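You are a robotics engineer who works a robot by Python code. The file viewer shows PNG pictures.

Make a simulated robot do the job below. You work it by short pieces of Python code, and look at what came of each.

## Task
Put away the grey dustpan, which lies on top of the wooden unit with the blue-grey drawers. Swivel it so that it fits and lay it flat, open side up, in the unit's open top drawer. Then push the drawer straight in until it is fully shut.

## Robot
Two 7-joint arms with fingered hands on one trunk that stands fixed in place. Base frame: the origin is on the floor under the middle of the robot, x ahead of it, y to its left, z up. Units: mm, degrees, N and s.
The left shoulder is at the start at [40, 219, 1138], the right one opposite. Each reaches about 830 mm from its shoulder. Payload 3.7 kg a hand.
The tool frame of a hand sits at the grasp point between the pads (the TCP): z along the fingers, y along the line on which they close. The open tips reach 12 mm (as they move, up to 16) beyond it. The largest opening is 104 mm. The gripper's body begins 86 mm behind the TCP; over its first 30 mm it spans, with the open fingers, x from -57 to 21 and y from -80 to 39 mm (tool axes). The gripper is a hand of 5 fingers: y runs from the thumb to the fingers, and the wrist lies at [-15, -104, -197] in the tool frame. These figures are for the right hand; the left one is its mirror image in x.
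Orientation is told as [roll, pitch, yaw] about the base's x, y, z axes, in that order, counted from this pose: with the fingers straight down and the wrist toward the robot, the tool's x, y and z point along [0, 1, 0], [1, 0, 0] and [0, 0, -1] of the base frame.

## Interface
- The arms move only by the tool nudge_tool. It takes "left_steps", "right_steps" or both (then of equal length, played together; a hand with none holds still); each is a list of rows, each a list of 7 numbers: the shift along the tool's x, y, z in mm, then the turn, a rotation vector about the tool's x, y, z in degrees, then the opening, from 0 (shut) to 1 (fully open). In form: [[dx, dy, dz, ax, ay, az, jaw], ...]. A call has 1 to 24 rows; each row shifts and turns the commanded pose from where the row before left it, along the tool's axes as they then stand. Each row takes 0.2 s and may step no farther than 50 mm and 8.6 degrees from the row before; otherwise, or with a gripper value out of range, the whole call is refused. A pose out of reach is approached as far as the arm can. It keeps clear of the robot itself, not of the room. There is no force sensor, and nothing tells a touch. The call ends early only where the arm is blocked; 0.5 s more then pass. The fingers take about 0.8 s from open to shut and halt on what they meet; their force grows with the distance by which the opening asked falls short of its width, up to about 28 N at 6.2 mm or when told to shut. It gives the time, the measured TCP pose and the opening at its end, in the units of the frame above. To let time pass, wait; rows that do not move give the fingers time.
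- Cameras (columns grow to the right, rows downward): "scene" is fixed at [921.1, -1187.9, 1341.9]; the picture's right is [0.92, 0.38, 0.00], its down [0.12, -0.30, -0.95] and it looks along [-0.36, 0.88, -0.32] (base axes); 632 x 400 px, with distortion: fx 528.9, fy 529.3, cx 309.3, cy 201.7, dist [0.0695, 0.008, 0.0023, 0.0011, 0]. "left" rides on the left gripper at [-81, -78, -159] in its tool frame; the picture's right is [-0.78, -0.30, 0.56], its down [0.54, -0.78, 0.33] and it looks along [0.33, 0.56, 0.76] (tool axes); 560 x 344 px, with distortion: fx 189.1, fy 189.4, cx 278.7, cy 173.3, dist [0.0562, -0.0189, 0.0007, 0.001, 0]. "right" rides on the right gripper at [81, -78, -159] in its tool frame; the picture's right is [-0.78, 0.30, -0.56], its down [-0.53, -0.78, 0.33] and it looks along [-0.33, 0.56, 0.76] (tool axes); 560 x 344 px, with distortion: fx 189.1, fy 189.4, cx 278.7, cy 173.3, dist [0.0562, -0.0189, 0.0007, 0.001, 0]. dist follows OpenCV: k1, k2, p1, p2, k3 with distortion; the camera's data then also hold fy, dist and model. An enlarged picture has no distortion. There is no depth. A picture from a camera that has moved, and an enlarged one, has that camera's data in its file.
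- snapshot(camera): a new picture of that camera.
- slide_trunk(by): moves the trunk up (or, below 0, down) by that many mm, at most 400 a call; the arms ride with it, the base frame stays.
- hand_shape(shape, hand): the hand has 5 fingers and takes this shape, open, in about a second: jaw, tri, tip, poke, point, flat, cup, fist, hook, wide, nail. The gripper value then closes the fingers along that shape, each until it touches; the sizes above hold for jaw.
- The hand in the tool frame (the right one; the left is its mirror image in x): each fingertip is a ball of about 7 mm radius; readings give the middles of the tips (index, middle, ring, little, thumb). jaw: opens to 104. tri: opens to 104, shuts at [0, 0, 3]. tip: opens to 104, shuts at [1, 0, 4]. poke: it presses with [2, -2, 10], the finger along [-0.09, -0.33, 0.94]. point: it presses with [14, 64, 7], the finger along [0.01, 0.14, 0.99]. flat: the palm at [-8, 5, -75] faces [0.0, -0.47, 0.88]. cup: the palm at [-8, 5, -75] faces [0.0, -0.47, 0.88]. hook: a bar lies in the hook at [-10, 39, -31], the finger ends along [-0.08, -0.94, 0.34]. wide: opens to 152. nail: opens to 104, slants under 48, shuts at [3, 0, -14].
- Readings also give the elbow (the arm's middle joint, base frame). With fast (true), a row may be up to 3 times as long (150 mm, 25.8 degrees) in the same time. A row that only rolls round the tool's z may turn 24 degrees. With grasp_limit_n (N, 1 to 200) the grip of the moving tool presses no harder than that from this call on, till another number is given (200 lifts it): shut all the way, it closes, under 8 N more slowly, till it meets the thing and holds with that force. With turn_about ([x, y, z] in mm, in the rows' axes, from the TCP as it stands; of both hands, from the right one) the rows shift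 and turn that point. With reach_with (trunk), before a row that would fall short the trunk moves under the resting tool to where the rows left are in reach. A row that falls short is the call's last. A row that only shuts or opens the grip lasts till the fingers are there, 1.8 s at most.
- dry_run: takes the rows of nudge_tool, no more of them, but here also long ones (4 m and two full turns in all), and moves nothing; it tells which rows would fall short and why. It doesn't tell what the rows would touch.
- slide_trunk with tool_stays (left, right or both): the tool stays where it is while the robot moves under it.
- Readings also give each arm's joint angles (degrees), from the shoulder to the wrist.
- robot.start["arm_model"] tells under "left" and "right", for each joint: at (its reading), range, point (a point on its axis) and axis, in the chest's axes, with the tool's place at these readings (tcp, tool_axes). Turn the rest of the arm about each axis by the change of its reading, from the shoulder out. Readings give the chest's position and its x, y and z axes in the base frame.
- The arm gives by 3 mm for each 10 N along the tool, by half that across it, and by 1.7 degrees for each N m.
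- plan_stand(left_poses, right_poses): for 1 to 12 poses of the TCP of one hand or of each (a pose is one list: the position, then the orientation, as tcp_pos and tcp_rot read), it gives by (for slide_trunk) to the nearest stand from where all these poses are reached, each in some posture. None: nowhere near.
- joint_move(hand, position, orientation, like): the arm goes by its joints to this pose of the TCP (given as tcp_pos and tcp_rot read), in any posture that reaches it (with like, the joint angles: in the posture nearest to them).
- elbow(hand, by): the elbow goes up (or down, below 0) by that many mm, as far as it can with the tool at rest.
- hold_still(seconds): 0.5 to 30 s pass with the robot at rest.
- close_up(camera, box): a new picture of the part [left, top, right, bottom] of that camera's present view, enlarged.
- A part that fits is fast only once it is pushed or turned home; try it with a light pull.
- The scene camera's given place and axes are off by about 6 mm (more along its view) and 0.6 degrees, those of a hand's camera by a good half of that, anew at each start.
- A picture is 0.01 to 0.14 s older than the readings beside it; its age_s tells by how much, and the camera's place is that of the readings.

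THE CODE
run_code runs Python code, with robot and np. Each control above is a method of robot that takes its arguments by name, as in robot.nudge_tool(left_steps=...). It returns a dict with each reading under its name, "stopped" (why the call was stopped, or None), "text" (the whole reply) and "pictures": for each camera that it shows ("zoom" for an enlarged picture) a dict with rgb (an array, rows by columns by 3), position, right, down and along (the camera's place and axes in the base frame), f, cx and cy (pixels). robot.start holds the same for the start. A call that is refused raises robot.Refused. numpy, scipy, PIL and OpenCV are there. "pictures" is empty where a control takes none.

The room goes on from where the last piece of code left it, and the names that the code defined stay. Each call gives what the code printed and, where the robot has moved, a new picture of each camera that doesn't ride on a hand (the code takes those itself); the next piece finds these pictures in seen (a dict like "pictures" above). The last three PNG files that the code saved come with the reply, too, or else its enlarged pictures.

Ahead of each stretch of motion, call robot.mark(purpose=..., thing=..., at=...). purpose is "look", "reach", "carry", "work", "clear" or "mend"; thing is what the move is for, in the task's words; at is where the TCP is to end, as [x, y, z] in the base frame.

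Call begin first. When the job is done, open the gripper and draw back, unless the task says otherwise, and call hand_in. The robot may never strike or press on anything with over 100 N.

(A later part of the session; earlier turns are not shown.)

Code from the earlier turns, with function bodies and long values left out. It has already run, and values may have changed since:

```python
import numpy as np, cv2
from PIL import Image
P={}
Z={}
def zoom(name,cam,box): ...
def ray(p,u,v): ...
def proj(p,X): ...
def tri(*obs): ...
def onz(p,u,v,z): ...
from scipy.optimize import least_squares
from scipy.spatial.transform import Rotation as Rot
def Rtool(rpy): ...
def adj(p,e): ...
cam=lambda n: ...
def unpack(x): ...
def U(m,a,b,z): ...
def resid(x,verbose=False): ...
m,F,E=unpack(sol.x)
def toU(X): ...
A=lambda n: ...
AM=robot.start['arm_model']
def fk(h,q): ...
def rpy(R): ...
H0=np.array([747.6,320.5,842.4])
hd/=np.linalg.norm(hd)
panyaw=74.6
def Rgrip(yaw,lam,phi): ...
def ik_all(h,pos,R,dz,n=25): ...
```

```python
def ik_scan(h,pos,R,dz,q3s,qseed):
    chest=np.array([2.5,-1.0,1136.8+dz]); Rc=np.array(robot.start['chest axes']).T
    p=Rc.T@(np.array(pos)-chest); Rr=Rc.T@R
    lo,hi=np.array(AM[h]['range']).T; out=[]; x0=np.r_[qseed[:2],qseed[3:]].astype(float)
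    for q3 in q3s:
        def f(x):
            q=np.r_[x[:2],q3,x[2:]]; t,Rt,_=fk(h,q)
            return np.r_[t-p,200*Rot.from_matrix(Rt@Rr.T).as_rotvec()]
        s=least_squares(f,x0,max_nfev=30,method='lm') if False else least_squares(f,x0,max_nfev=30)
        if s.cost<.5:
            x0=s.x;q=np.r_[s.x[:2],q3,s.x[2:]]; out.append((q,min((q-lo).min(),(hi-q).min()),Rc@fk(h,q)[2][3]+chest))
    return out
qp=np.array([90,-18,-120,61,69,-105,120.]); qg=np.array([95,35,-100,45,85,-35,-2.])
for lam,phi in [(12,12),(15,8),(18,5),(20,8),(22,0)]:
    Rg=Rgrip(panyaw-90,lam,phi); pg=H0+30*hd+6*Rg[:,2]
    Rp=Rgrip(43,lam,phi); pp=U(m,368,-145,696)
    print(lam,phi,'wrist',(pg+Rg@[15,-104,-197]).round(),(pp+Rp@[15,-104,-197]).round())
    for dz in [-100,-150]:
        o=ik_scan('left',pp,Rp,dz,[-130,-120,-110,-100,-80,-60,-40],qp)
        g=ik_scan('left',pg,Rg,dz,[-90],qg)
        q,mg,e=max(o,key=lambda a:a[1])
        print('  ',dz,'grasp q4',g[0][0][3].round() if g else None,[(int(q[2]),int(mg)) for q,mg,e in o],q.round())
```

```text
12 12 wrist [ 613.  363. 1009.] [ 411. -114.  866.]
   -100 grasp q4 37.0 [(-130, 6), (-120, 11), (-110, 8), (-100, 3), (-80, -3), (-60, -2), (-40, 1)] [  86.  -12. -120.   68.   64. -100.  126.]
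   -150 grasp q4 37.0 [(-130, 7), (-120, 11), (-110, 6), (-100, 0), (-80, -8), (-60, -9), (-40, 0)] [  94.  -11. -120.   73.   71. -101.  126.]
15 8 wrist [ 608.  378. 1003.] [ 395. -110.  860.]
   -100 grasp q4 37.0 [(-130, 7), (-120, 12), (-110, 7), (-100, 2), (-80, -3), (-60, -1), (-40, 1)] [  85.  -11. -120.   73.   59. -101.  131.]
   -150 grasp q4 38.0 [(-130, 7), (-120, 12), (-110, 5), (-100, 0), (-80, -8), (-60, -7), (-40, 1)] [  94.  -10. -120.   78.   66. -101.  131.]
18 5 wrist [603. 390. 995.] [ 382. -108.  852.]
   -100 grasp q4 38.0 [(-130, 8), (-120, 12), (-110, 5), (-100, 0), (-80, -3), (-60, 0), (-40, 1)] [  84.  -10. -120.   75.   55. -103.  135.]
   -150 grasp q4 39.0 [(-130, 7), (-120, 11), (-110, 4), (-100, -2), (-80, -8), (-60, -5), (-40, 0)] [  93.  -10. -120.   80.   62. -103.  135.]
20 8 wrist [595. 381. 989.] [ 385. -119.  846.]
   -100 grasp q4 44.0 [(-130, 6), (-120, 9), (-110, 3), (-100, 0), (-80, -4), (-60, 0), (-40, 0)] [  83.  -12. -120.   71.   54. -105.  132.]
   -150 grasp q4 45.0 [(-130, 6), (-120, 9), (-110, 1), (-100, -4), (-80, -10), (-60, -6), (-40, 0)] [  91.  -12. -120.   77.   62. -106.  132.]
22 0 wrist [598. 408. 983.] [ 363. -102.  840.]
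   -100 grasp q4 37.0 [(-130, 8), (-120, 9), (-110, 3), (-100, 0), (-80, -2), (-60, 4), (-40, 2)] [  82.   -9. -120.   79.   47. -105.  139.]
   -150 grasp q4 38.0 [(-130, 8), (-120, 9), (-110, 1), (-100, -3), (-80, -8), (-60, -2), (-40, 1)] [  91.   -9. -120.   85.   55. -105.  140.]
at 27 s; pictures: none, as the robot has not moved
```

```python
from scipy.spatial.transform import Slerp
LAM,PHI=14,11
Rg=Rgrip(panyaw-90,LAM,PHI); pg=H0+30*hd+6*Rg[:,2]
robot.mark(purpose='reach',thing='grey dustpan',at=[float(v) for v in pg.round()])
r=robot.slide_trunk(by=-130); print(r['text'])
def pose(r,h): return np.array(r[h+'_tcp_pos'],float),Rtool(r[h+'_tcp_rot'])
CMD={h:pose(r,h) for h in ['left','right']}
def rows_from(start,poses,jaws):
    p,R=start; rows=[]
    for (p2,R2),j in zip(poses,jaws):
        rows.append([float(v) for v in np.r_[R.T@(p2-p),np.degrees(Rot.from_matrix(R.T@R2).as_rotvec()),j]]); p,R=p2,R2
    return rows
def ease(n,k=0.75):
    t=np.arange(1,n+1)/n; return (1-k)*t+k*(3*t*t-2*t**3)
def bez(ctrl,t):
    c=[np.array(x,float) for x in ctrl]
    while len(c)>1: c=[(1-t)*a+t*b for a,b in zip(c[:-1],c[1:])]
    return c[0]
def curve(ctrl,Ra,Rb,n,k=0.75,rot=lambda t:t):
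    ts=np.linspace(0,1,400); pts=np.array([bez(ctrl,t) for t in ts]); L=np.r_[0,np.cumsum(np.linalg.norm(np.diff(pts,axis=0),axis=1))]
    sl=Slerp([0,1],Rot.from_matrix([Ra,Rb])); out=[]
    for s_ in ease(n,k):
        t=np.interp(s_*L[-1],L,ts) if L[-1]>1e-6 else s_
        out.append((bez(ctrl,t),sl(float(np.clip(rot(s_),0,1))).as_matrix()))
    return out
def chk(rows):
    a=np.array(rows); return np.linalg.norm(a[:,:3],axis=1).max().round(1),np.linalg.norm(a[:,3:6],axis=1).max().round(1)
Rp=Rgrip(44,LAM,PHI); pp=U(m,365,-148,696)
way=[(pg+[0,0,60]-15*Rg[:,1],Rg),(pg,Rg),(pg+[0,0,45],Rg)]+curve([pg+[0,0,45],pp+[0,0,180]],Rg,Rp,10,0)+curve([pp+[0,0,180],pp],Rp,Rp,4,0)
print(robot.dry_run(left_steps=rows_from(CMD['left'],way,[.5]*len(way)))['text'])
```

```text
t: 28.7
left_tcp_pos: [551.0, 214.5, 995.0]
left_tcp_rot: [0.0, 0.1, 0.1]
left_opening: 103.6
left_shape: jaw
left_fingertips: [[-6.3, 58.2, 3.2], [11.6, 59.2, 3.8], [27.6, 59.8, 0.3], [43.1, 56.6, -19.1], [-0.1, -59.2, 2.0]]
left_joint angles: [94.3, 42.3, -60.7, 94.5, 66.8, -97.2, 44.6]
left_elbow: [285.1, 417.0, 1038.5]
right_tcp_pos: [533.5, -250.7, 957.6]
right_tcp_rot: [0.0, 0.1, 0.0]
right_opening: 104.0
right_shape: jaw
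right_fingertips: [[6.7, 57.3, 2.7], [-11.2, 58.9, 3.4], [-27.7, 58.2, -0.6], [-43.5, 56.9, -19.0], [-0.4, -59.5, 1.7]]
right_joint angles: [95.1, 52.8, -69.0, 101.5, -109.3, 88.7, -134.6]
right_elbow: [247.0, -459.5, 1035.8]
trunk travel left (down, up): [-245.0, 226.0]
chest position: [1.8, 0.4, 1008.8]
chest axes: [[1.0, 0.0, -0.0018], [0.0, 1.0, 0.0002], [0.0018, -0.0002, 1.0]]
every row is in reach
left fingertips at the last pose, as now bent (base frame): [[540.0, 34.0, 706.0], [529.0, 46.0, 708.0], [517.0, 57.0, 715.0], [504.0, 59.0, 735.0], [454.0, -41.0, 679.0]]
at 29 s; pictures: scene
```

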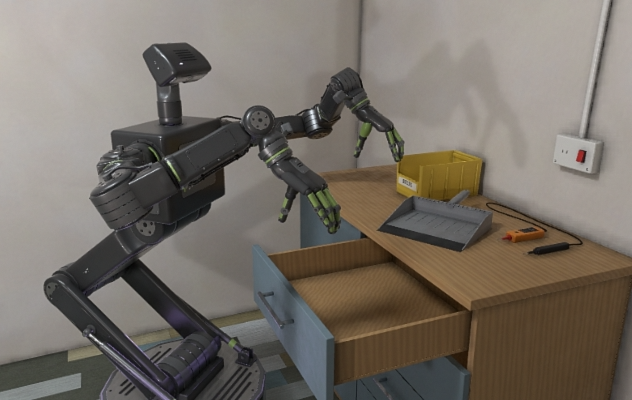

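```python
P['left2']=robot.snapshot(camera='left')['pictures']['left']
def go(left=None,right=None,lj=None,rj=None,dry=False,**kw):
    a={}
    for h,w,j in [('left',left,lj),('right',right,rj)]:
        if w is not None:
            jj=j if np.ndim(j) else [j]*len(w)
            a[h+'_steps']=rows_from(CMD[h],w,jj); 
            if dry: print(h,len(w),chk(a[h+'_steps']))
    if dry: print(robot.dry_run(**a)['text']); return
    r=robot.nudge_tool(**a,**kw)
    for h,w in [('left',left),('right',right)]:
        if w is not None:
            CMD[h]=w[-1] if not r['stopped'] else pose(r,h)
            p,R=pose(r,h); print(h,'err',(p-w[-1][0]).round(1),np.degrees(Rot.from_matrix(R@w[-1][1].T).as_rotvec()).round(1))
    print(r['text']); return r
n=13
pre=pg-55*Rg[:,2]
wl=curve([CMD['left'][0],pre-75*Rg[:,2]+[-30,-10,0],pre],CMD['left'][1],Rg,n)
Rr=Rtool([0,-55,44.9]); ready=U(m,277,-420,704)
wr=curve([CMD['right'][0],U(m,250,-460,900),ready],CMD['right'][1],Rr,n)
for p,R in wr: print(toU(p+R@[-11,59,4]),toU(p+R@[0,-60,2]))
go(wl,wr,np.linspace(1,.5,n),1.0,dry=True)
```

```text
[ 119.3 -272.1  951.7] [ 209.2 -350.8  950.6]
[ 128.9 -285.1  948.1] [ 215.7 -367.1  941.2]
[ 142.1 -302.1  941.8] [ 224.2 -387.7  927. ]
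[ 158.1 -321.3  931.8] [ 234.  -410.4  907.5]
[ 175.9 -340.9  917.1] [ 244.3 -432.4  882.1]
[ 194.2 -358.4  897.2] [ 254.2 -450.8  851.1]
[ 211.7 -371.7  873.1] [ 262.6 -463.5  815.8]
[ 227.1 -380.3  846.5] [ 268.8 -469.6  778.9]
[ 240.  -384.4  820. ] [ 272.9 -470.   743.2]
[ 250.2 -385.6  795.5] [ 275.3 -466.5  711.2]
[ 257.9 -385.   774.8] [ 276.4 -461.3  684.7]
[ 263.1 -383.8  759.2] [ 276.9 -456.2  665.1]
[ 266.  -382.9  750. ] [ 277.  -452.8  653.7]
left 13 (np.float64(27.3), np.float64(2.4))
right 13 (np.float64(35.3), np.float64(7.4))
right hand would fall short: row 11, 12, 13 (row 11: joint 3, 7 at its end (1 is at the shoulder); short by 13.0 mm and 3.0 degrees; another posture of the arm reaches the last pose; with reach_with the robot looks for a place from which the rows are in reach)
left fingertips at the last pose, as now bent (base frame): [[794.0, 322.0, 901.0], [799.0, 338.0, 904.0], [802.0, 354.0, 911.0], [797.0, 367.0, 931.0], [685.0, 358.0, 875.0]]
right fingertips at the last pose, as now bent (base frame): [[388.0, -226.0, 749.0], [401.0, -237.0, 750.0], [411.0, -251.0, 752.0], [409.0, -273.0, 761.0], [344.0, -278.0, 654.0]]
at 32 s; pictures: scene
```

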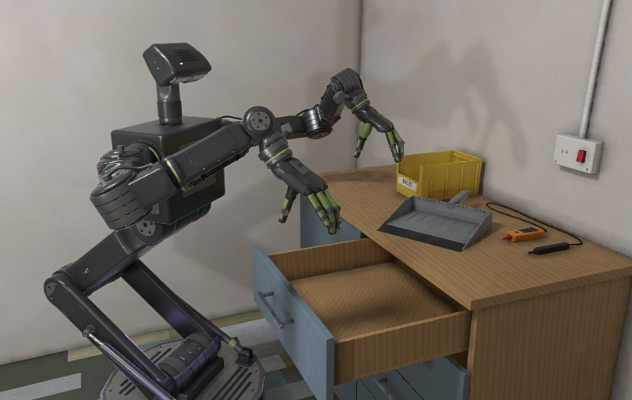

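```python
for lean,yaw,roll in [(55,45,0),(45,45,0),(35,45,0),(45,25,0),(45,45,-20),(45,45,20),(55,30,-25),(55,30,25)]:
    R_=Rtool([0,-lean,yaw])@Rot.from_euler('z',roll,degrees=True).as_matrix()
    tip=R_@[-11,59,4]
    rd=U(m,266,-375,750)-tip; en=U(m,266,5,750)-tip
    w=curve([CMD['right'][0],U(m,250,-460,900),rd],CMD['right'][1],R_,12)+curve([rd,en],R_,R_,10,0)
    t=robot.dry_run(right_steps=rows_from(CMD['right'],w,[1]*len(w)))['text'].split('\n')[0]
    print(lean,yaw,roll,t)
    for nm,p_ in [('rd',rd),('en',en)]:
        o=ik_scan('right',p_,R_,-128,[-90,-60,-30,0],np.array(AM['right']['at']))
        print('    ',nm,[q.round().astype(int).tolist() for q,mg,e in o])
```

```text
55 45 0 right hand would fall short: row 10, 11, 12, 13, 14, 15, 16, 17, 18, 19, 20, 21, 22 (row 10: joint 3, 7 at its end (1 is at the shoulder); short by 18.0 mm and 4.0 degrees; another posture of the arm reaches the last pose; with reach_with the robot looks for a place from which the rows are in reach)
     rd [[34, 82, -90, 109, -128, -50, -177], [7, 81, -60, 109, -133, -47, -174], [-18, 76, -30, 109, -144, -41, -165], [-81, 125, 0, 109, -98, -83, -192]]
     en [[59, 23, -90, 64, -111, -25, -181], [44, 19, -60, 64, -168, -15, -146], [32, 8, -30, 64, -242, -23, -96], [28, -9, 0, 64, -277, -41, -89]]
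45 45 0 right hand would fall short: row 12, 13, 14, 15, 16 (row 12: joint 3, 7 at its end (1 is at the shoulder); short by 11.0 mm and 2.0 degrees; another posture of the arm reaches the last pose; with reach_with the robot looks for a place from which the rows are in reach)
     rd [[39, 88, -90, 116, -128, -36, -174], [10, 88, -60, 116, -130, -35, -173], [-19, 86, -30, 116, -133, -33, -170], [-63, 108, 0, 116, -109, -52, -187]]
     en [[63, 26, -90, 72, -271, 11, -18], [46, 22, -60, 72, -260, -6, -51], [33, 10, -30, 72, -283, -25, -53], [28, -10, 0, 72, -301, -46, -67]]
35 45 0 every row is in reach
     rd [[46, 93, -90, 122, -134, -20, -165], [15, 93, -60, 122, -130, -22, -168], [-18, 96, -30, 122, -123, -24, -173]]
     en [[68, 28, -90, 76, -163, 6, -122], [50, 23, -60, 76, -121, 19, -187], [37, 10, -30, 76, -125, 37, -211], [31, -11, 0, 76, -138, 55, -232]]
45 25 0 right hand would fall short: row 7, 8, 9, 10, 11, 20, 22 (row 7: joint 4 at its end (1 is at the shoulder); short by 38.0 mm and 6.0 degrees; another posture of the arm reaches the last pose; with reach_with the robot looks for a place from which the rows are in reach)
     rd [[30, 85, -90, 130, -262, 46, -42], [1, 85, -60, 130, -263, 43, -43], [-26, 81, -30, 130, -264, 38, -44], [-76, 121, 0, 130, -253, 77, -35]]
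     en [[60, 22, -90, 82, -212, 38, -77], [41, 17, -60, 82, -207, 28, -109], [25, 1, -30, 82, -180, 22, -166], [19, -22, 0, 82, -152, 29, -229]]
45 45 -20 every row is in reach
     rd [[46, 86, -90, 107, -157, -41, -159], [18, 85, -60, 107, -161, -40, -156], [-9, 83, -30, 107, -169, -39, -149], [-63, 114, 0, 107, -123, -57, -185]]
     en [[66, 24, -90, 59, -169, -22, -134], [52, 21, -60, 59, -224, -26, -101], [42, 11, -30, 59, -262, -40, -88], [38, -4, 0, 59, -289, -57, -90]]
45 45 20 right hand would fall short: row 10, 11, 12, 13, 14, 15, 16, 17, 18, 19, 20, 21, 22 (row 10: joint 3, 5 at its end (1 is at the shoulder); short by 29.0 mm and 4.0 degrees; another posture of the arm reaches the last pose; with reach_with the robot looks for a place from which the rows are in reach)
     rd [[34, 88, -90, 126, -96, -37, -193], [4, 88, -60, 126, -96, -36, -193], [-25, 87, -30, 126, -97, -34, -192], [-67, 108, 0, 126, -87, -56, -194]]
     en [[62, 25, -90, 80, -214, 26, -60], [43, 20, -60, 80, -190, 18, -108], [28, 5, -30, 80, -151, 22, -176], [22, -17, 0, 80, -142, 37, -219]]
55 30 -25 right hand would fall short: row 9, 10, 11, 12, 13, 14, 15, 16, 17, 18, 19, 20, 21, 22 (row 9: joint 3, 7 at its end (1 is at the shoulder); short by 12.0 mm and 2.0 degrees; another posture of the arm reaches the last pose; with reach_with the robot looks for a place from which the rows are in reach)
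     rd [[35, 84, -90, 111, -127, -46, -197], [8, 83, -60, 111, -132, -43, -194], [-18, 79, -30, 111, -141, -39, -187], [-76, 121, 0, 111, -100, -75, -211]]
     en [[60, 24, -90, 66, -287, 21, -24], [45, 21, -60, 66, -356, 10, 23], [33, 9, -30, 66, -434, 22, 77], [28, -9, 0, 66, -464, 42, 77]]
55 30 25 right hand would fall short: row 6, 7, 8, 9, 10, 11, 12, 18, 19, 20, 21, 22 (row 6: joint 4 at its end (1 is at the shoulder); short by 17.0 mm and 3.0 degrees; another posture of the arm reaches the last pose; with reach_with the robot looks for a place from which the rows are in reach)
     rd [[24, 76, -90, 128, -260, 63, -32], [-3, 74, -60, 128, -262, 56, -33], [-27, 65, -30, 128, -266, 42, -35], [-40, 32, 0, 128, -298, 7, -17]]
     en [[55, 15, -90, 76, -223, 52, -50], [37, 10, -60, 76, -234, 37, -69], [22, -5, -30, 76, -236, 17, -98], [16, -27, 0, 76, -860, 10, 494]]
at 37 s; pictures: scene
```

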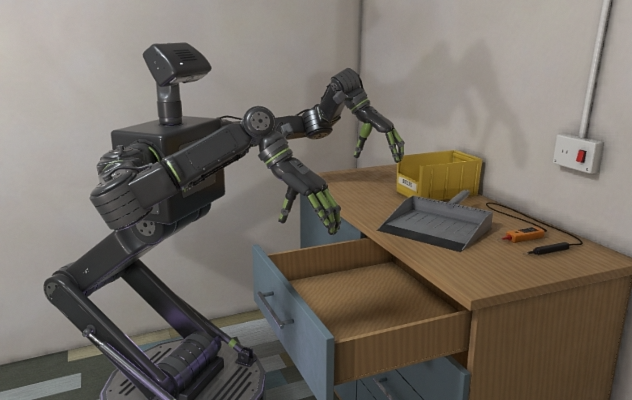

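```python
lo,hi=np.array(AM['right']['range']).T
def scan_push(R_,tipv,dz):
    res=[]
    for b in [-375,-200,5]:
        p_=U(m,266,b,748)-R_@tipv
        best=None
        for q3 in [-90,-65,-40]:
            o=ik_scan('right',p_,R_,dz,[q3],np.array([40,60,q3,100,-130,60,-140.]))
            for q,mg,e in o:
                q=q.copy()
                if q[5]<0: q[4]+=180;q[5]*=-1;q[6]+=180
                q[[4,6]]=(q[[4,6]]+180)%360-180
                mg=min((q-lo).min(),(hi-q).min(),q[5])
                if best is None or mg>best[0]: best=(int(mg),q.round().astype(int).tolist())
        res.append(best)
    return res
for lean,yaw,tv in [(28,45,[-11,107,-19]),(15,45,[-11,107,-19]),(28,30,[-11,107,-19]),(15,30,[-11,107,-19]),(35,30,[-11,59,4]),(25,45,[-11,59,4])]:
    for dz in [-128,-260]:
        print(lean,yaw,tv[1],dz,scan_push(Rtool([0,-lean,yaw]),np.array(tv),dz))
```

```text
28 45 107 -128 [(22, [-12, 96, -40, 120, 52, 22, 9]), (5, [17, 57, -40, 112, -115, 22, 167]), (12, [37, 18, -40, 79, -126, 36, 160])]
28 45 107 -260 [(11, [-14, 133, -40, 133, 73, 43, 10]), (14, [77, 73, -90, 124, -121, 18, -157]), (20, [81, 35, -90, 91, -124, 22, -151])]
15 45 107 -128 [(10, [53, 98, -90, 127, -60, 11, 125]), (11, [66, 66, -90, 117, -126, 24, -160]), (8, [73, 30, -90, 81, -117, 28, -164])]
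15 45 107 -260 [(9, [13, 125, -40, 135, 12, 17, 77]), (6, [88, 70, -90, 124, -103, 38, -166]), (8, [89, 32, -90, 88, -104, 38, -163])]
28 30 107 -128 [(12, [-19, 95, -40, 132, 107, 30, -45]), (0, [52, 62, -90, 122, 164, 34, -95]), (0, [31, 13, -40, 88, -164, 40, -166])]
28 30 107 -260 [(-2, [29, 115, -65, 147, 122, 16, -42]), (8, [31, 59, -40, 135, -149, 50, -140]), (9, [61, 27, -65, 99, -154, 50, -136])]
15 30 107 -128 [(5, [-10, 104, -40, 139, 147, 22, -72]), (14, [21, 51, -40, 126, -149, 54, -151]), (16, [71, 26, -90, 89, -148, 42, -125])]
15 30 107 -260 [(-4, [85, 110, -90, 148, -104, 35, -166]), (10, [45, 56, -40, 134, -130, 70, -146]), (34, [88, 29, -90, 95, -129, 50, -129])]
35 30 59 -128 [(11, [-12, 93, -40, 133, 107, 30, -44]), (6, [55, 60, -90, 121, 158, 34, -88]), (-1, [35, 11, -40, 84, -166, 34, -164])]
35 30 59 -260 [(-2, [38, 110, -65, 146, 136, 15, -53]), (11, [36, 55, -40, 132, -152, 48, -139]), (5, [64, 24, -65, 94, -158, 45, -134])]
25 45 59 -128 [(8, [0, 98, -40, 127, 43, 9, 25]), (15, [66, 63, -90, 114, -141, 16, -146]), (12, [73, 26, -90, 76, -122, 18, -160])]
25 45 59 -260 [(9, [21, 115, -40, 135, 3, 13, 86]), (13, [87, 67, -90, 121, -111, 28, -159]), (11, [88, 29, -90, 83, -109, 28, -160])]
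at 37 s; pictures: none, as the robot has not moved
```

```python
def scan_push2(R_,tipv,dz,zc,b0,b1):
    res=[]
    for b in [b0,(b0+b1)/2,b1]:
        p_=U(m,266,b,zc)-R_@tipv
        best=None
        for q3 in [-110,-90,-65,-40]:
            o=ik_scan('right',p_,R_,dz,[q3],np.array([40,60,q3,100,-130,60,-140.]))
            for q,mg,e in o:
                q=q.copy()
                if q[5]<0: q[4]+=180;q[5]*=-1;q[6]+=180
                q[[4,6]]=(q[[4,6]]+180)%360-180
                mg=min((q-lo).min(),(hi-q).min(),q[5])
                if best is None or mg>best[0]: best=(int(mg),q.round().astype(int).tolist())
        res.append(best)
    return res
for lean,yaw in [(0,45),(10,45),(-10,45),(0,35),(10,35)]:
    R_=Rtool([0,-lean,yaw]);tv=np.array([-11,72,-18])
    print(lean,yaw,scan_push2(R_,tv,-128,716,-400,-35))
    rd=U(m,266,-400,716)-R_@tv; en=U(m,266,-35,716)-R_@tv
    w=curve([CMD['right'][0],U(m,250,-480,900),rd],CMD['right'][1],R_,12)+curve([rd,en],R_,R_,10,0)
    print('    ',robot.dry_run(right_steps=rows_from(CMD['right'],w,[1]*len(w)))['text'].split('\n')[0])
```

```text
0 45 [(0, [63, 92, -90, 129, -101, 32, 172]), (13, [88, 56, -110, 112, -113, 35, -158]), (3, [89, 22, -110, 75, -93, 33, -168])]
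     right hand would fall short: row 19, 20, 21, 22 (row 19: joint 1, 2 at its end (1 is at the shoulder); short by 31.0 mm and 0.0 degrees; another posture of the arm reaches the last pose; with reach_with the robot looks for a place from which the rows are in reach)
10 45 [(16, [76, 95, -110, 127, -91, 17, 156]), (22, [82, 59, -110, 113, -128, 23, -150]), (14, [85, 27, -110, 79, -108, 21, -157])]
     right hand would fall short: row 16, 17, 18, 19, 20, 21, 22 (row 16: joint 1, 5 at its end (1 is at the shoulder); short by 38.0 mm and 0.0 degrees; another posture of the arm reaches the last pose; with reach_with the robot looks for a place from which the rows are in reach)
-10 45 [(-5, [23, 86, -40, 130, -103, 53, 178]), (9, [93, 50, -110, 108, -102, 46, -162]), (1, [56, 7, -40, 67, -137, 82, 170])]
     right hand would fall short: row 18, 19, 20, 21, 22 (row 18: joint 1, 2 at its end (1 is at the shoulder); short by 4.0 mm and 0.0 degrees; another posture of the arm reaches the last pose; with reach_with the robot looks for a place from which the rows are in reach)
0 35 [(9, [10, 94, -40, 135, -125, 31, -157]), (27, [71, 56, -90, 117, -128, 49, -143]), (28, [89, 21, -110, 79, -110, 37, -143])]
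     every row is in reach
10 35 [(10, [25, 95, -65, 133, -153, 15, -136]), (23, [44, 57, -65, 119, -140, 45, -149]), (30, [72, 27, -90, 85, -133, 39, -141])]
     every row is in reach
at 43 s; pictures: scene
```

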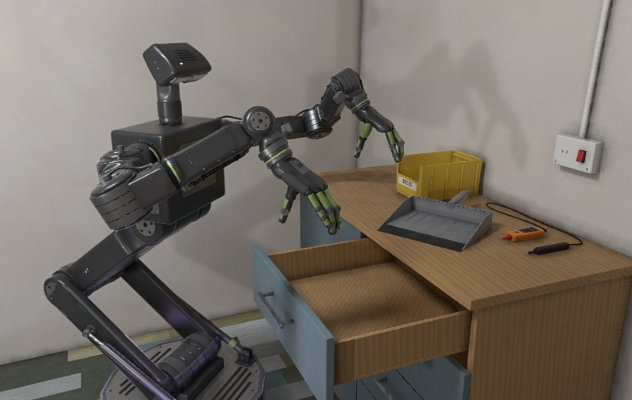

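```python
Rr=Rtool([0,-5,35]); tvr=np.array([-3,72,-18.])
ready=U(m,262,-398,716)-Rr@tvr; en=U(m,262,-30,716)-Rr@tvr
wr=curve([CMD['right'][0],U(m,230,-480,900),ready],CMD['right'][1],Rr,n)
for p,R in wr: print(toU(p+R@[6,70,0]),toU(p+R@[-43,70,-19]),toU(p+R@[0,-60,2]))
w=wr+curve([ready,en],Rr,Rr,10,0)
t=robot.dry_run(right_steps=rows_from(CMD['right'],w,[1]*len(w)))['text']; print(t)
print(chk(rows_from(CMD['right'],wr,[1]*n)))
if t.startswith('every row'):
    robot.mark(purpose='reach',thing='grey dustpan',at=[float(v) for v in pg.round()])
    r=go(wl,wr,np.linspace(1,.5,n),1.0)
    P['left3']=robot.snapshot(camera='left')['pictures']['left']
    Image.fromarray(P['left3']['rgb']).resize((1120,688),Image.LANCZOS).save('l.png')
```

```text
[ 122.9 -254.1  954.2] [  87.5 -288.   973.2] [ 208.4 -352.2  952.1]
[ 131.4 -270.   947.9] [  94.9 -302.8  966.8] [ 213.6 -370.8  945.1]
[ 143.  -290.6  937.8] [ 105.2 -321.9  956.6] [ 220.7 -395.   934.2]
[ 157.3 -313.9  923. ] [ 117.9 -343.3  941.8] [ 229.3 -422.2  918.4]
[ 173.5 -337.5  902.9] [ 132.5 -364.6  921.6] [ 238.9 -449.9  897.1]
[ 190.7 -358.9  877.3] [ 148.1 -383.5  896. ] [ 248.8 -475.1  870.3]
[ 207.8 -376.   847.3] [ 163.9 -398.   865.9] [ 258.4 -495.6  839. ]
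[ 223.9 -387.8  814.9] [ 178.8 -407.1  833.5] [ 266.8 -510.3  805.4]
[ 238.3 -394.6  782.6] [ 192.1 -411.3  801.3] [ 273.8 -519.4  772.1]
[ 250.4 -397.6  752.9] [ 203.5 -412.   771.7] [ 279.2 -524.   741.4]
[ 260.1 -398.2  727.8] [ 212.6 -410.6  746.7] [ 283.1 -525.7  715.5]
[ 267.  -397.6  709. ] [ 219.2 -408.5  727.8] [ 285.8 -525.7  696. ]
[ 270.9 -396.9  697.9] [ 222.9 -406.9  716.8] [ 287.2 -525.3  684.6]
every row is in reach
right fingertips at the last pose, as now bent (base frame): [[639.0, 10.0, 694.0], [650.0, -4.0, 693.0], [659.0, -18.0, 697.0], [665.0, -32.0, 716.0], [547.0, -62.0, 684.0]]
(np.float64(38.3), np.float64(3.7))
left err [-1.2 -1.1 -0.2] [-0.  -0.1  0.1]
right err [-0.8 -0.2 -0.8] [ 0.1  0.2 -0.2]
t: 50.6
left_tcp_pos: [740.9, 342.2, 891.4]
left_tcp_rot: [11.0, -14.1, -15.3]
left_opening: 52.2
left_shape: jaw
left_fingertips: [[-6.1, 33.4, 4.1], [10.9, 32.5, 3.4], [26.4, 34.1, 0.5], [41.8, 36.4, -11.8], [-0.1, -33.8, 3.5]]
left_joint angles: [82.5, 35.8, -59.3, 50.5, 62.4, -53.9, -6.8]
left_elbow: [302.9, 389.4, 983.9]
right_tcp_pos: [333.2, -288.8, 691.0]
right_tcp_rot: [0.2, -4.9, 34.8]
right_opening: 103.9
right_shape: jaw
right_fingertips: [[6.7, 57.3, 2.7], [-11.2, 58.9, 3.4], [-27.7, 58.2, -0.6], [-43.5, 56.9, -19.0], [-0.4, -59.5, 1.7]]
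right_joint angles: [56.8, 93.8, -89.4, 132.4, -125.5, 24.1, -161.0]
right_elbow: [39.8, -537.8, 1010.5]
left joints allow a turn about the tool's z of: [20.0, -90.0]
right joints allow a turn about the tool's z of: [0.0, 0.0]
trunk travel left (down, up): [-245.0, 226.0]
chest position: [0.9, -0.8, 1009.5]
chest axes: [[1.0, 0.0, -0.0011], [0.0, 1.0, 0.0004], [0.0011, -0.0004, 1.0]]
at 51 s; pictures: scene, l.png
```

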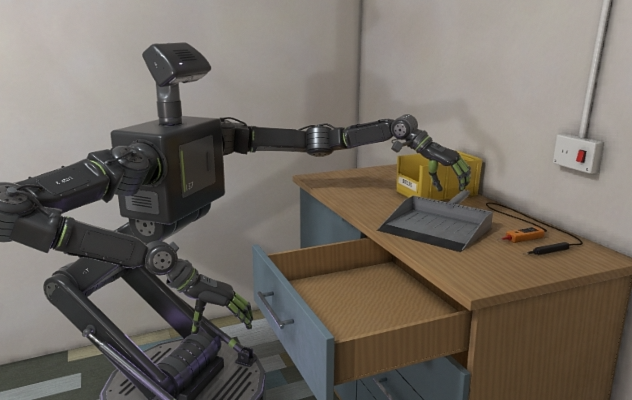

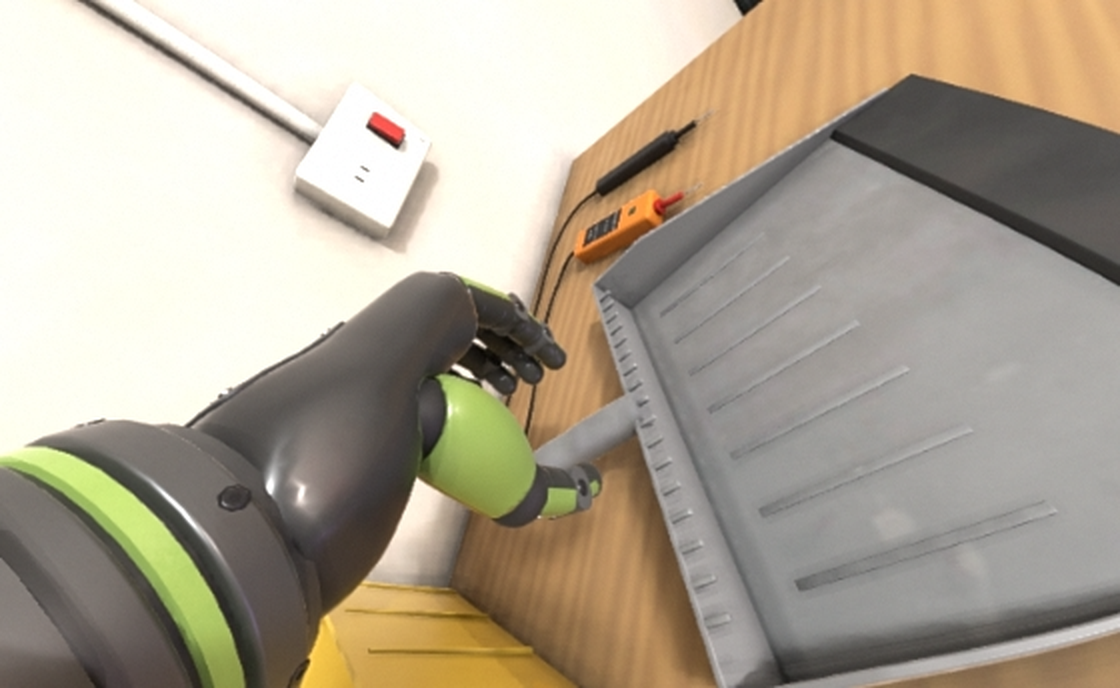

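```python
def frame(p): return np.stack([p['right'],p['down'],p['along']],1)
def fix(p,c):
    if c=='scene': return adj(p,E[c])
    T=frame(p)@frame(P[c]).T
    return adj(p,np.r_[T@E[c][:3],T@E[c][3:]])
def draw(p,pts,name,lines=(),sc=2):
    im=np.array(Image.fromarray(p['rgb']).resize((p['rgb'].shape[1]*sc,p['rgb'].shape[0]*sc),Image.LANCZOS))
    for X in pts:
        u,v=(proj(p,X)[0]+.5)*sc-.5; cv2.circle(im,(int(round(u)),int(round(v))),4,(255,0,0),1)
    for A_,B_ in lines:
        q=(proj(p,np.linspace(A_,B_,30))+.5)*sc-.5; cv2.polylines(im,[q.round().astype(np.int32)],False,(0,255,255),1)
    Image.fromarray(im).save(name)
z=fix(zoom('l3','left',[240,125,400,260]),'left')
p,R=pose(r,'left'); tips=[p+R@np.array(t) for t in r['left_fingertips']]
side=np.cross(hd,[0,0,1]);side/=np.linalg.norm(side)
draw(z,[H0,F['bR'],F['bL'],F['lipR'],F['pr']]+tips,'l3.png',[(H0,H0+128*hd),(F['bR'],F['bL'])])
zoom('s3','scene',[385,110,505,230])
```

```text
l3 (344, 560, 3) {'position': array([ 604.3,  265.7, 1007.7]), 'right': array([-0.2869, -0.6013, -0.7456]), 'down': array([-0.5181,  0.7521, -0.4072]), 'along': array([ 0.8057,  0.2694, -0.5274]), 'f': 487.1, 'cx': 176.7, 'cy': 123.6, 'age_s': 0.035}
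s3 (396, 632, 3) {'position': array([  921.1, -1187.9,  1341.9]), 'right': array([0.9248, 0.3804, 0.    ]), 'down': array([ 0.1227, -0.2983, -0.9466]), 'along': array([-0.3601,  0.8754, -0.3225]), 'f': 1750.9, 'cx': -129.6, 'cy': 302.4, 'age_s': 0.079}
at 55 s; pictures: l3.png, s3.png
```

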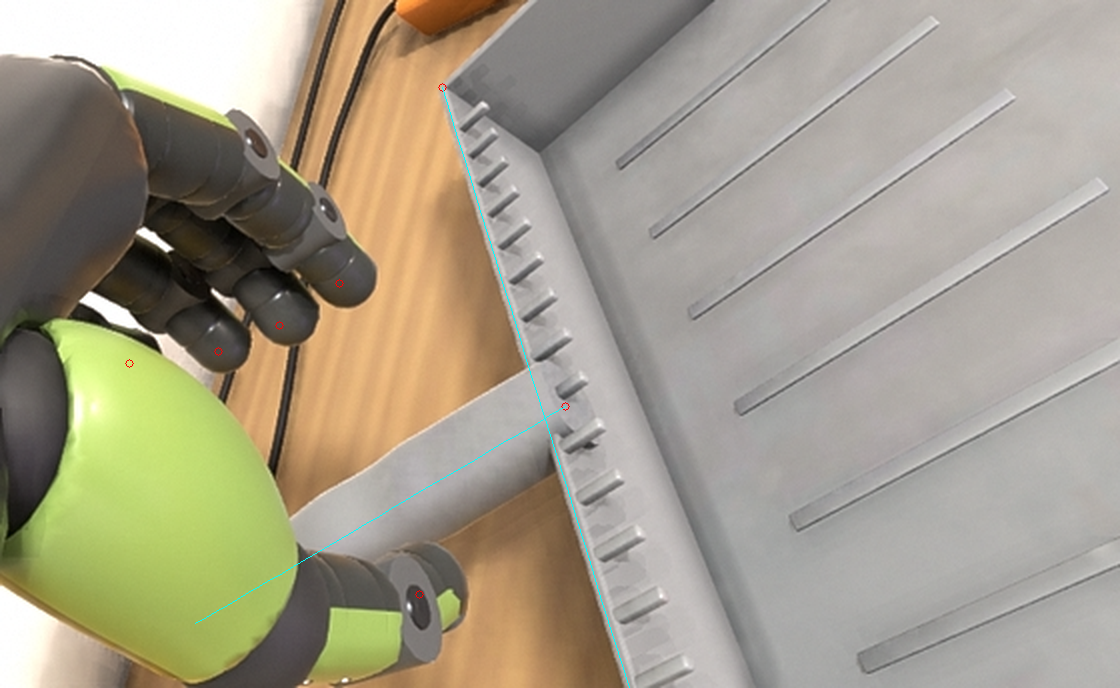

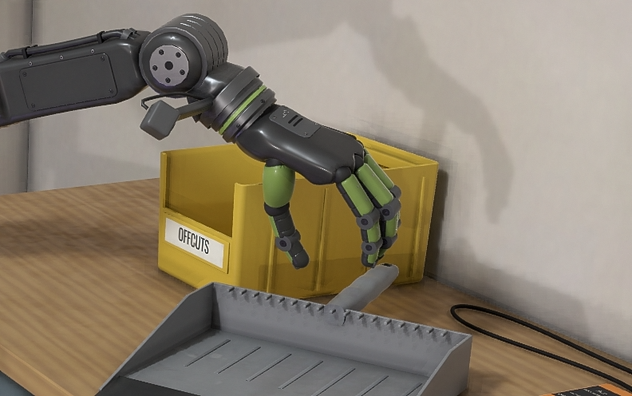

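```python
pgc=pg+np.array([0.8,0.8,0])
w=curve([CMD['left'][0],pgc],Rg,Rg,4)+[(pgc,Rg)]
r=go(w,None,[.5,.5,.48,.42,0.0])
z=fix(zoom('l4','left',[230,125,390,260]),'left')
p,R=pose(r,'left'); tips=[p+R@np.array(t) for t in r['left_fingertips']]
draw(z,[H0,F['bR'],F['bL'],F['lipR'],F['pr']]+tips,'l4.png',[(H0,H0+128*hd),(F['bR'],F['bL'])])
zoom('s4','scene',[370,130,510,260])
```

```text
left err [-2.5  0.   0.4] [ 0.3 -0.1 -0.1]
t: 61.8
left_tcp_pos: [755.8, 350.8, 839.6]
left_tcp_rot: [11.3, -14.0, -15.6]
left_opening: 13.7
left_shape: jaw
left_fingertips: [[-7.5, 13.2, 3.8], [12.2, 12.9, 4.1], [27.8, 16.4, 0.4], [43.2, 12.9, -11.8], [0.4, -18.8, 2.3]]
left_joint angles: [78.9, 32.2, -58.2, 41.9, 63.5, -47.4, -13.0]
left_elbow: [316.4, 376.4, 963.7]
right_tcp_pos: [333.0, -289.0, 691.0]
right_tcp_rot: [0.2, -4.9, 34.8]
right_opening: 103.9
right_shape: jaw
right_fingertips: [[6.7, 57.3, 2.7], [-11.2, 58.9, 3.4], [-27.7, 58.2, -0.6], [-43.5, 56.9, -19.0], [-0.4, -59.5, 1.7]]
right_joint angles: [56.8, 93.8, -89.4, 132.4, -125.5, 24.1, -161.0]
right_elbow: [39.8, -537.8, 1010.5]
left joints allow a turn about the tool's z of: [10.0, -80.0]
trunk travel left (down, up): [-245.0, 226.0]
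chest position: [0.5, -1.0, 1009.5]
chest axes: [[1.0, 0.0002, -0.0007], [-0.0002, 1.0, 0.0006], [0.0007, -0.0006, 1.0]]
l4 (344, 560, 3) {'position': array([620.1, 274.2, 956.8]), 'right': array([-0.2883, -0.5958, -0.7496]), 'down': array([-0.516 ,  0.7561, -0.4025]), 'along': array([ 0.8066,  0.2707, -0.5254]), 'f': 487.1, 'cx': 201.7, 'cy': 123.6, 'age_s': 0.028}
s4 (396, 632, 3) {'position': array([  921.1, -1187.9,  1341.9]), 'right': array([0.9248, 0.3804, 0.    ]), 'down': array([ 0.1227, -0.2983, -0.9466]), 'along': array([-0.3601,  0.8754, -0.3225]), 'f': 1615.7, 'cx': -79.7, 'cy': 218.4, 'age_s': 0.085}
at 62 s; pictures: scene, l4.png, s4.png
```

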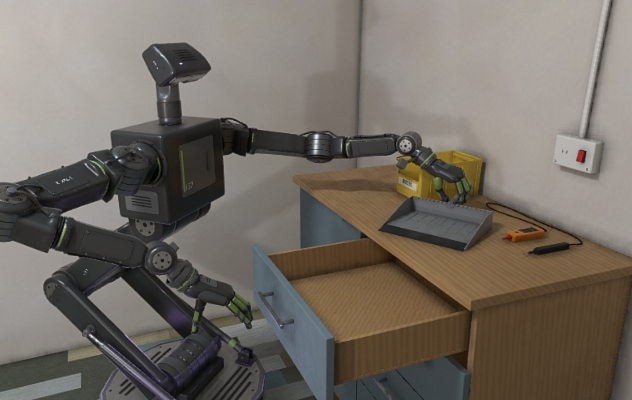

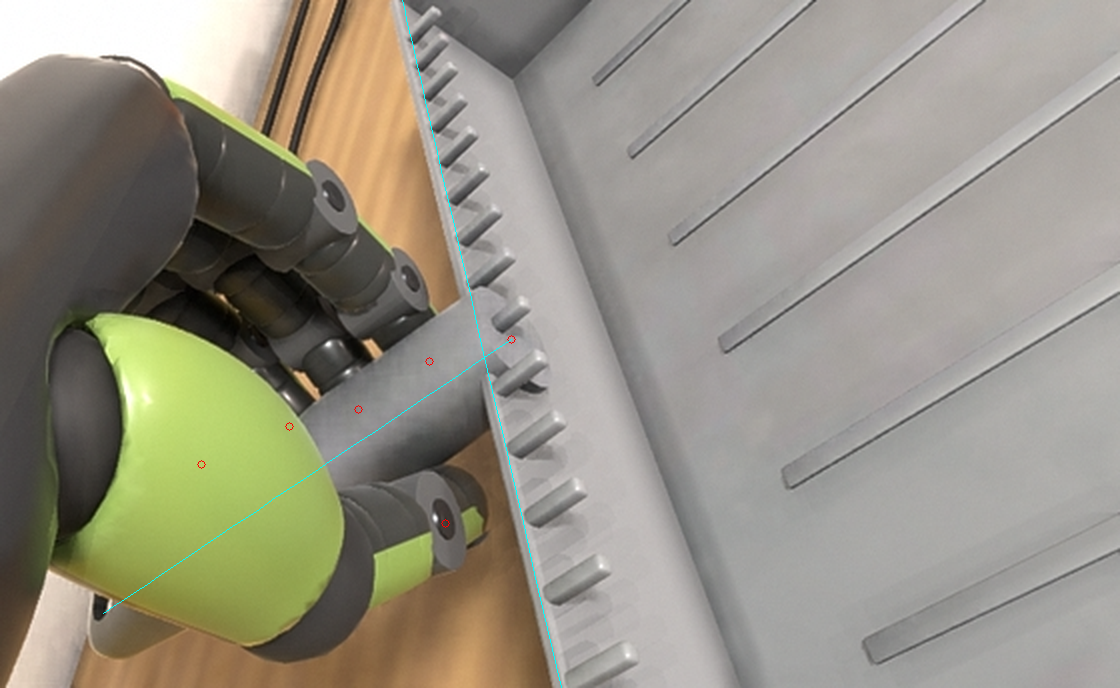

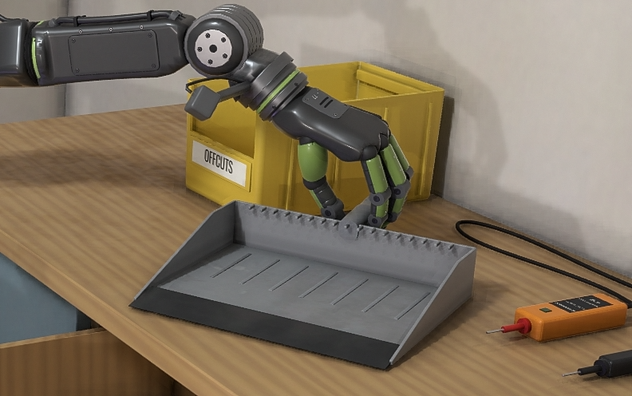

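```python
P['left4']=robot.snapshot(camera='left')['pictures']['left']; G0=pose(r,'left')
robot.mark(purpose='carry',thing='grey dustpan',at=[float(v) for v in pp.round()])
up=pgc+np.array([-8,-6,55])
r=go(curve([pgc,pgc+[0,0,30],up],Rg,Rg,5),None,0.0)
P['left5']=robot.snapshot(camera='left')['pictures']['left']
im=np.vstack([P['left4']['rgb'],P['left5']['rgb']]);Image.fromarray(im).resize((1120,1376),Image.LANCZOS).save('l.png')
zoom('s5','scene',[360,120,510,260])
```

```text
left err [-0.1 -1.  -0.4] [-0.  -0.1  0. ]
t: 68.2
left_tcp_pos: [750.2, 343.8, 893.8]
left_tcp_rot: [11.0, -14.1, -15.4]
left_opening: 13.3
left_shape: jaw
left_fingertips: [[-0.9, 13.6, 2.4], [9.5, 12.0, 4.0], [26.8, 13.6, 0.4], [44.3, 9.6, -12.7], [0.5, -18.9, 3.5]]
left_joint angles: [84.2, 33.7, -60.1, 45.6, 63.9, -53.1, -9.6]
left_elbow: [315.0, 381.3, 993.0]
right_tcp_pos: [333.3, -288.9, 691.0]
right_tcp_rot: [0.2, -4.9, 34.8]
right_opening: 103.9
right_shape: jaw
right_fingertips: [[6.7, 57.3, 2.7], [-11.2, 58.9, 3.4], [-27.7, 58.2, -0.6], [-43.5, 56.9, -19.0], [-0.4, -59.5, 1.7]]
right_joint angles: [57.1, 93.8, -89.8, 132.4, -125.7, 24.0, -160.9]
right_elbow: [39.8, -537.8, 1010.5]
left joints allow a turn about the tool's z of: [20.0, -80.0]
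trunk travel left (down, up): [-245.0, 226.0]
chest position: [1.5, -0.2, 1009.0]
chest axes: [[1.0, 0.0, -0.0016], [0.0, 1.0, 0.0004], [0.0016, -0.0004, 1.0]]
s5 (396, 632, 3) {'position': array([  921.1, -1187.9,  1341.9]), 'right': array([0.9248, 0.3804, 0.    ]), 'down': array([ 0.1227, -0.2983, -0.9466]), 'along': array([-0.3601,  0.8754, -0.3225]), 'f': 1498.9, 'cx': -37.1, 'cy': 231.0, 'age_s': 0.06}
at 69 s; pictures: scene, l.png, s5.png
```

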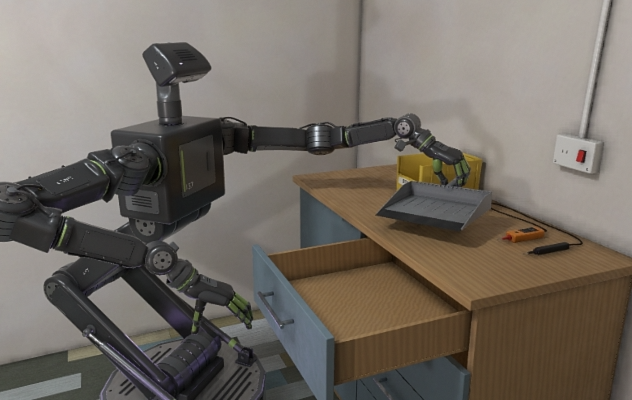

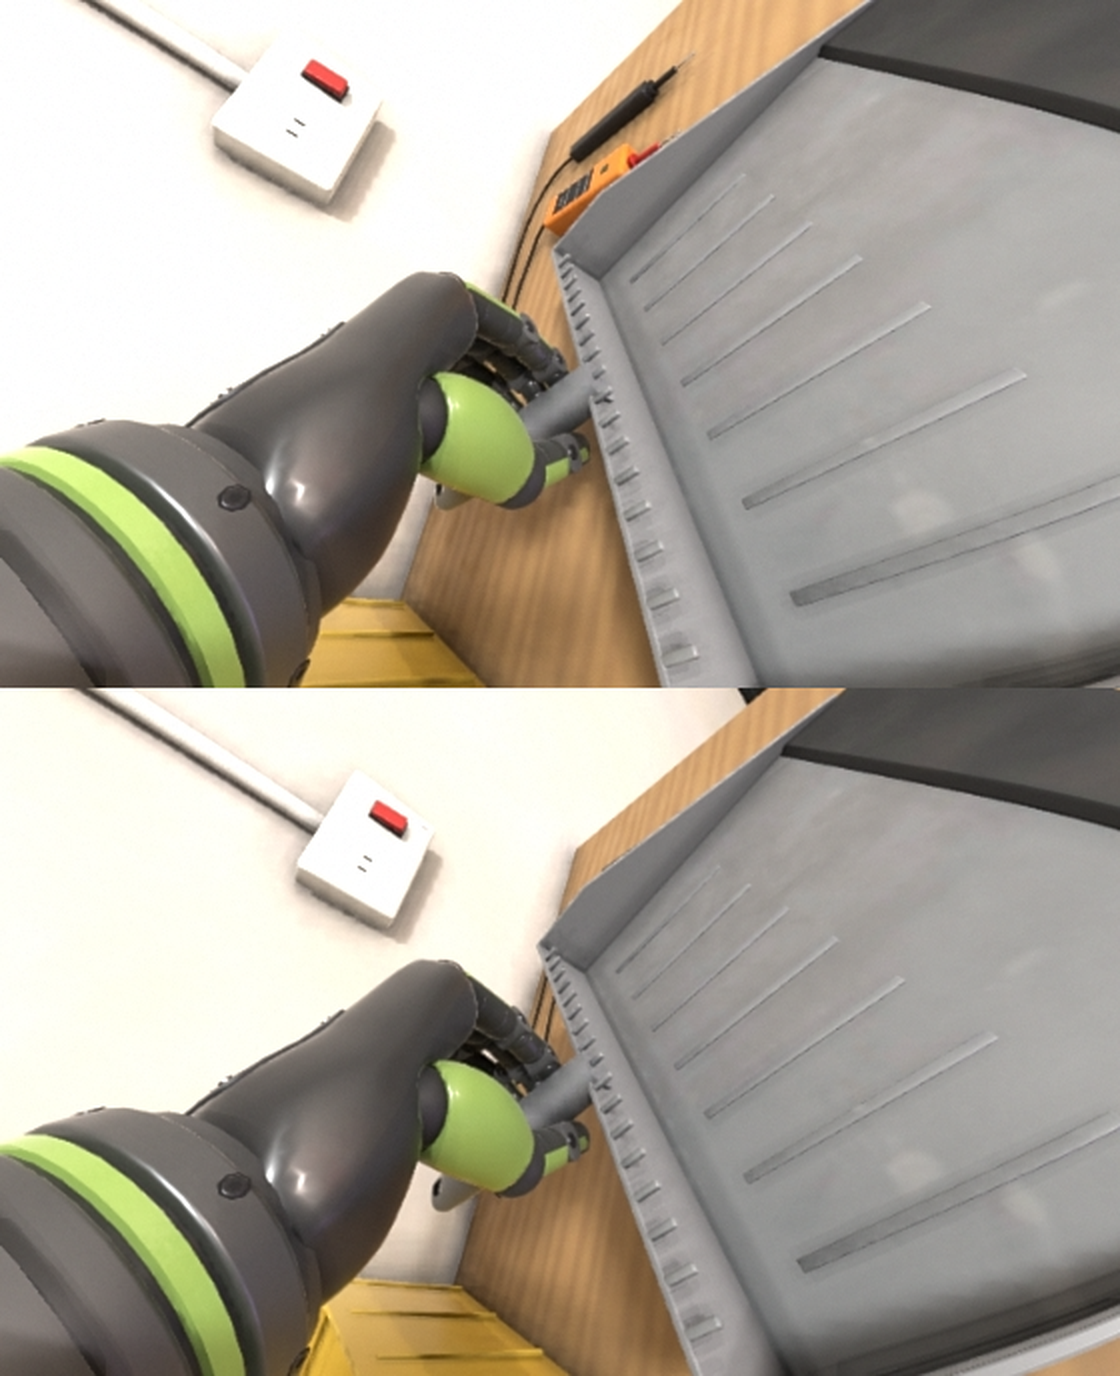

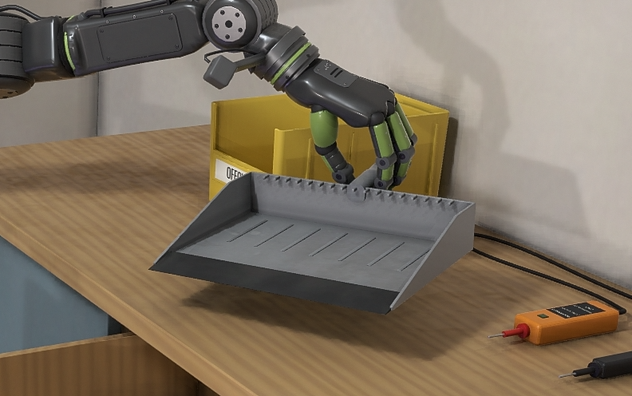

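```python
c4=fix(P['left4'],'left'); c5=fix(P['left5'],'left')
h=lambda u,v:((u+.5)/2-.5,(v+.5)/2-.5)
pairs=[((631,281),(617,971)),((646,310),(635,997)),((663,343),(654,1030)),((684,383),(677,1068)),((711,436),(708,1115)),((746,503),(749,1178)),((795,598),(802,1266)),((859,258),(835,939)),((926,305),(901,980)),((1022,374),(993,1037)),((821,57),(783,755))]
feat=[onz(c4,*h(*a),804) for a,b in pairs]; print(np.array(feat))
obs=[(c5,f_,h(b[0],b[1]-688),1.0) for f_,(a,b) in zip(feat,pairs)]
obs.append((c5,F['bR'],h(538,944-688),1.0))
s5=fix(Z['s5'],'scene')
obs+=[(s5,F['lipL'],(149,269),1.5),(s5,F['lipR'],(387,314),1.5),(s5,F['bL'],(251,173),1.5),(s5,F['bR'],(474,203),1.5)]
def fitpan(obs,R0=np.eye(3),t0=None):
    def f(x):
        R=Rot.from_rotvec(x[3:]).as_matrix()@R0
        return np.concatenate([(proj(c,R@(X-H0)+x[:3])[0]-uv)/sg for c,X,uv,sg in obs])
    s=least_squares(f,np.r_[H0 if t0 is None else t0,0,0,0],loss='soft_l1',x_scale='jac'); print('res',s.fun.round(1))
    return s.x[:3],Rot.from_rotvec(s.x[3:]).as_matrix()@R0
t5,R5=fitpan(obs,t0=H0+[0,0,50])
ax=np.array([np.cos(np.radians(panyaw)),np.sin(np.radians(panyaw)),0]); sd_=np.array([ax[1],-ax[0],0])
rv=np.degrees(Rot.from_matrix(R5).as_rotvec()); print('t',t5-H0,'roll',rv@ax,'pitch',rv@sd_,'yaw',rv[2])
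PAN={'lipL':F['lipL'],'lipR':F['lipR'],'bL':F['bL'],'bR':F['bR'],'bL0':np.r_[F['bL'][:2],801],'bR0':np.r_[F['bR'][:2],801],'tip':H0+128*hd}
for k,X in PAN.items(): print(k,(R5@(X-H0)+t5).round(1))
p5,Rt5=pose(r,'left')
inh=(Rt5.T@(t5-p5),Rt5.T@R5)   # pan in tool frame
def panpts(p,R): return {k:p+R@(inh[0]+inh[1]@(X-H0)) for k,X in PAN.items()}
```

```text
[[833.4 276.5 804. ]
 [802.2 284.  804. ]
 [773.1 291.1 804. ]
 [744.2 297.9 804. ]
 [714.5 305.4 804. ]
 [685.9 312.5 804. ]
 [656.6 319.9 804. ]
 [725.  215.7 804. ]
 [695.3 222.9 804. ]
 [665.2 230.4 804. ]
 [826.8 126.3 804. ]]
res [ 0.4  0.5 -0.2  1.1 -0.1  0.   0.2 -0.3 -0.1  0.9 -1.2  0.6 -0.5  0.5
  0.2 -0.3  0.1 -0.7  0.5 -0.   0.8 -0.7  2.1  0.   7.6  1.7 15.5 -0.3
  0.2  0.   5.  -0.5]
t [-3.97763199 -3.35759369 52.76415081] roll -2.2041560028168914 pitch -0.07858148834264199 yaw 3.9271937327982345
lipL [585.5 132.9 850.6]
lipR [822.   85.8 860.2]
bL [626.  343.5 896.5]
bR [861.6 295.6 905.7]
bL0 [627.8 343.  849.2]
bR0 [863.3 295.1 858.4]
tip [769.8 442.  905.8]
at 69 s; pictures: none, as the robot has not moved
```

```python
rr=robot.snapshot(camera='left'); P['left6']=rr['pictures']['left']; print(rr.get('left_fingertips'),rr.get('left_tcp_pos'))
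zoom('s6','scene',[360,120,510,260])
im=np.vstack([P['left5']['rgb'],P['left6']['rgb']]);Image.fromarray(im).resize((1120,1376),Image.LANCZOS).save('l.png')
print(proj(fix(Z['s4'],'scene'),[F['lipL'],F['lipR'],F['bL'],F['bR']]).round())
```

```text
None None
s6 (396, 632, 3) {'position': array([  921.1, -1187.9,  1341.9]), 'right': array([0.9248, 0.3804, 0.    ]), 'down': array([ 0.1227, -0.2983, -0.9466]), 'along': array([-0.3601,  0.8754, -0.3225]), 'f': 1498.9, 'cx': -37.1, 'cy': 231.0, 'age_s': 0.09}
[[125. 306.]
 [379. 371.]
 [237. 200.]
 [475. 249.]]
at 73 s; pictures: s6.png, l.png
```

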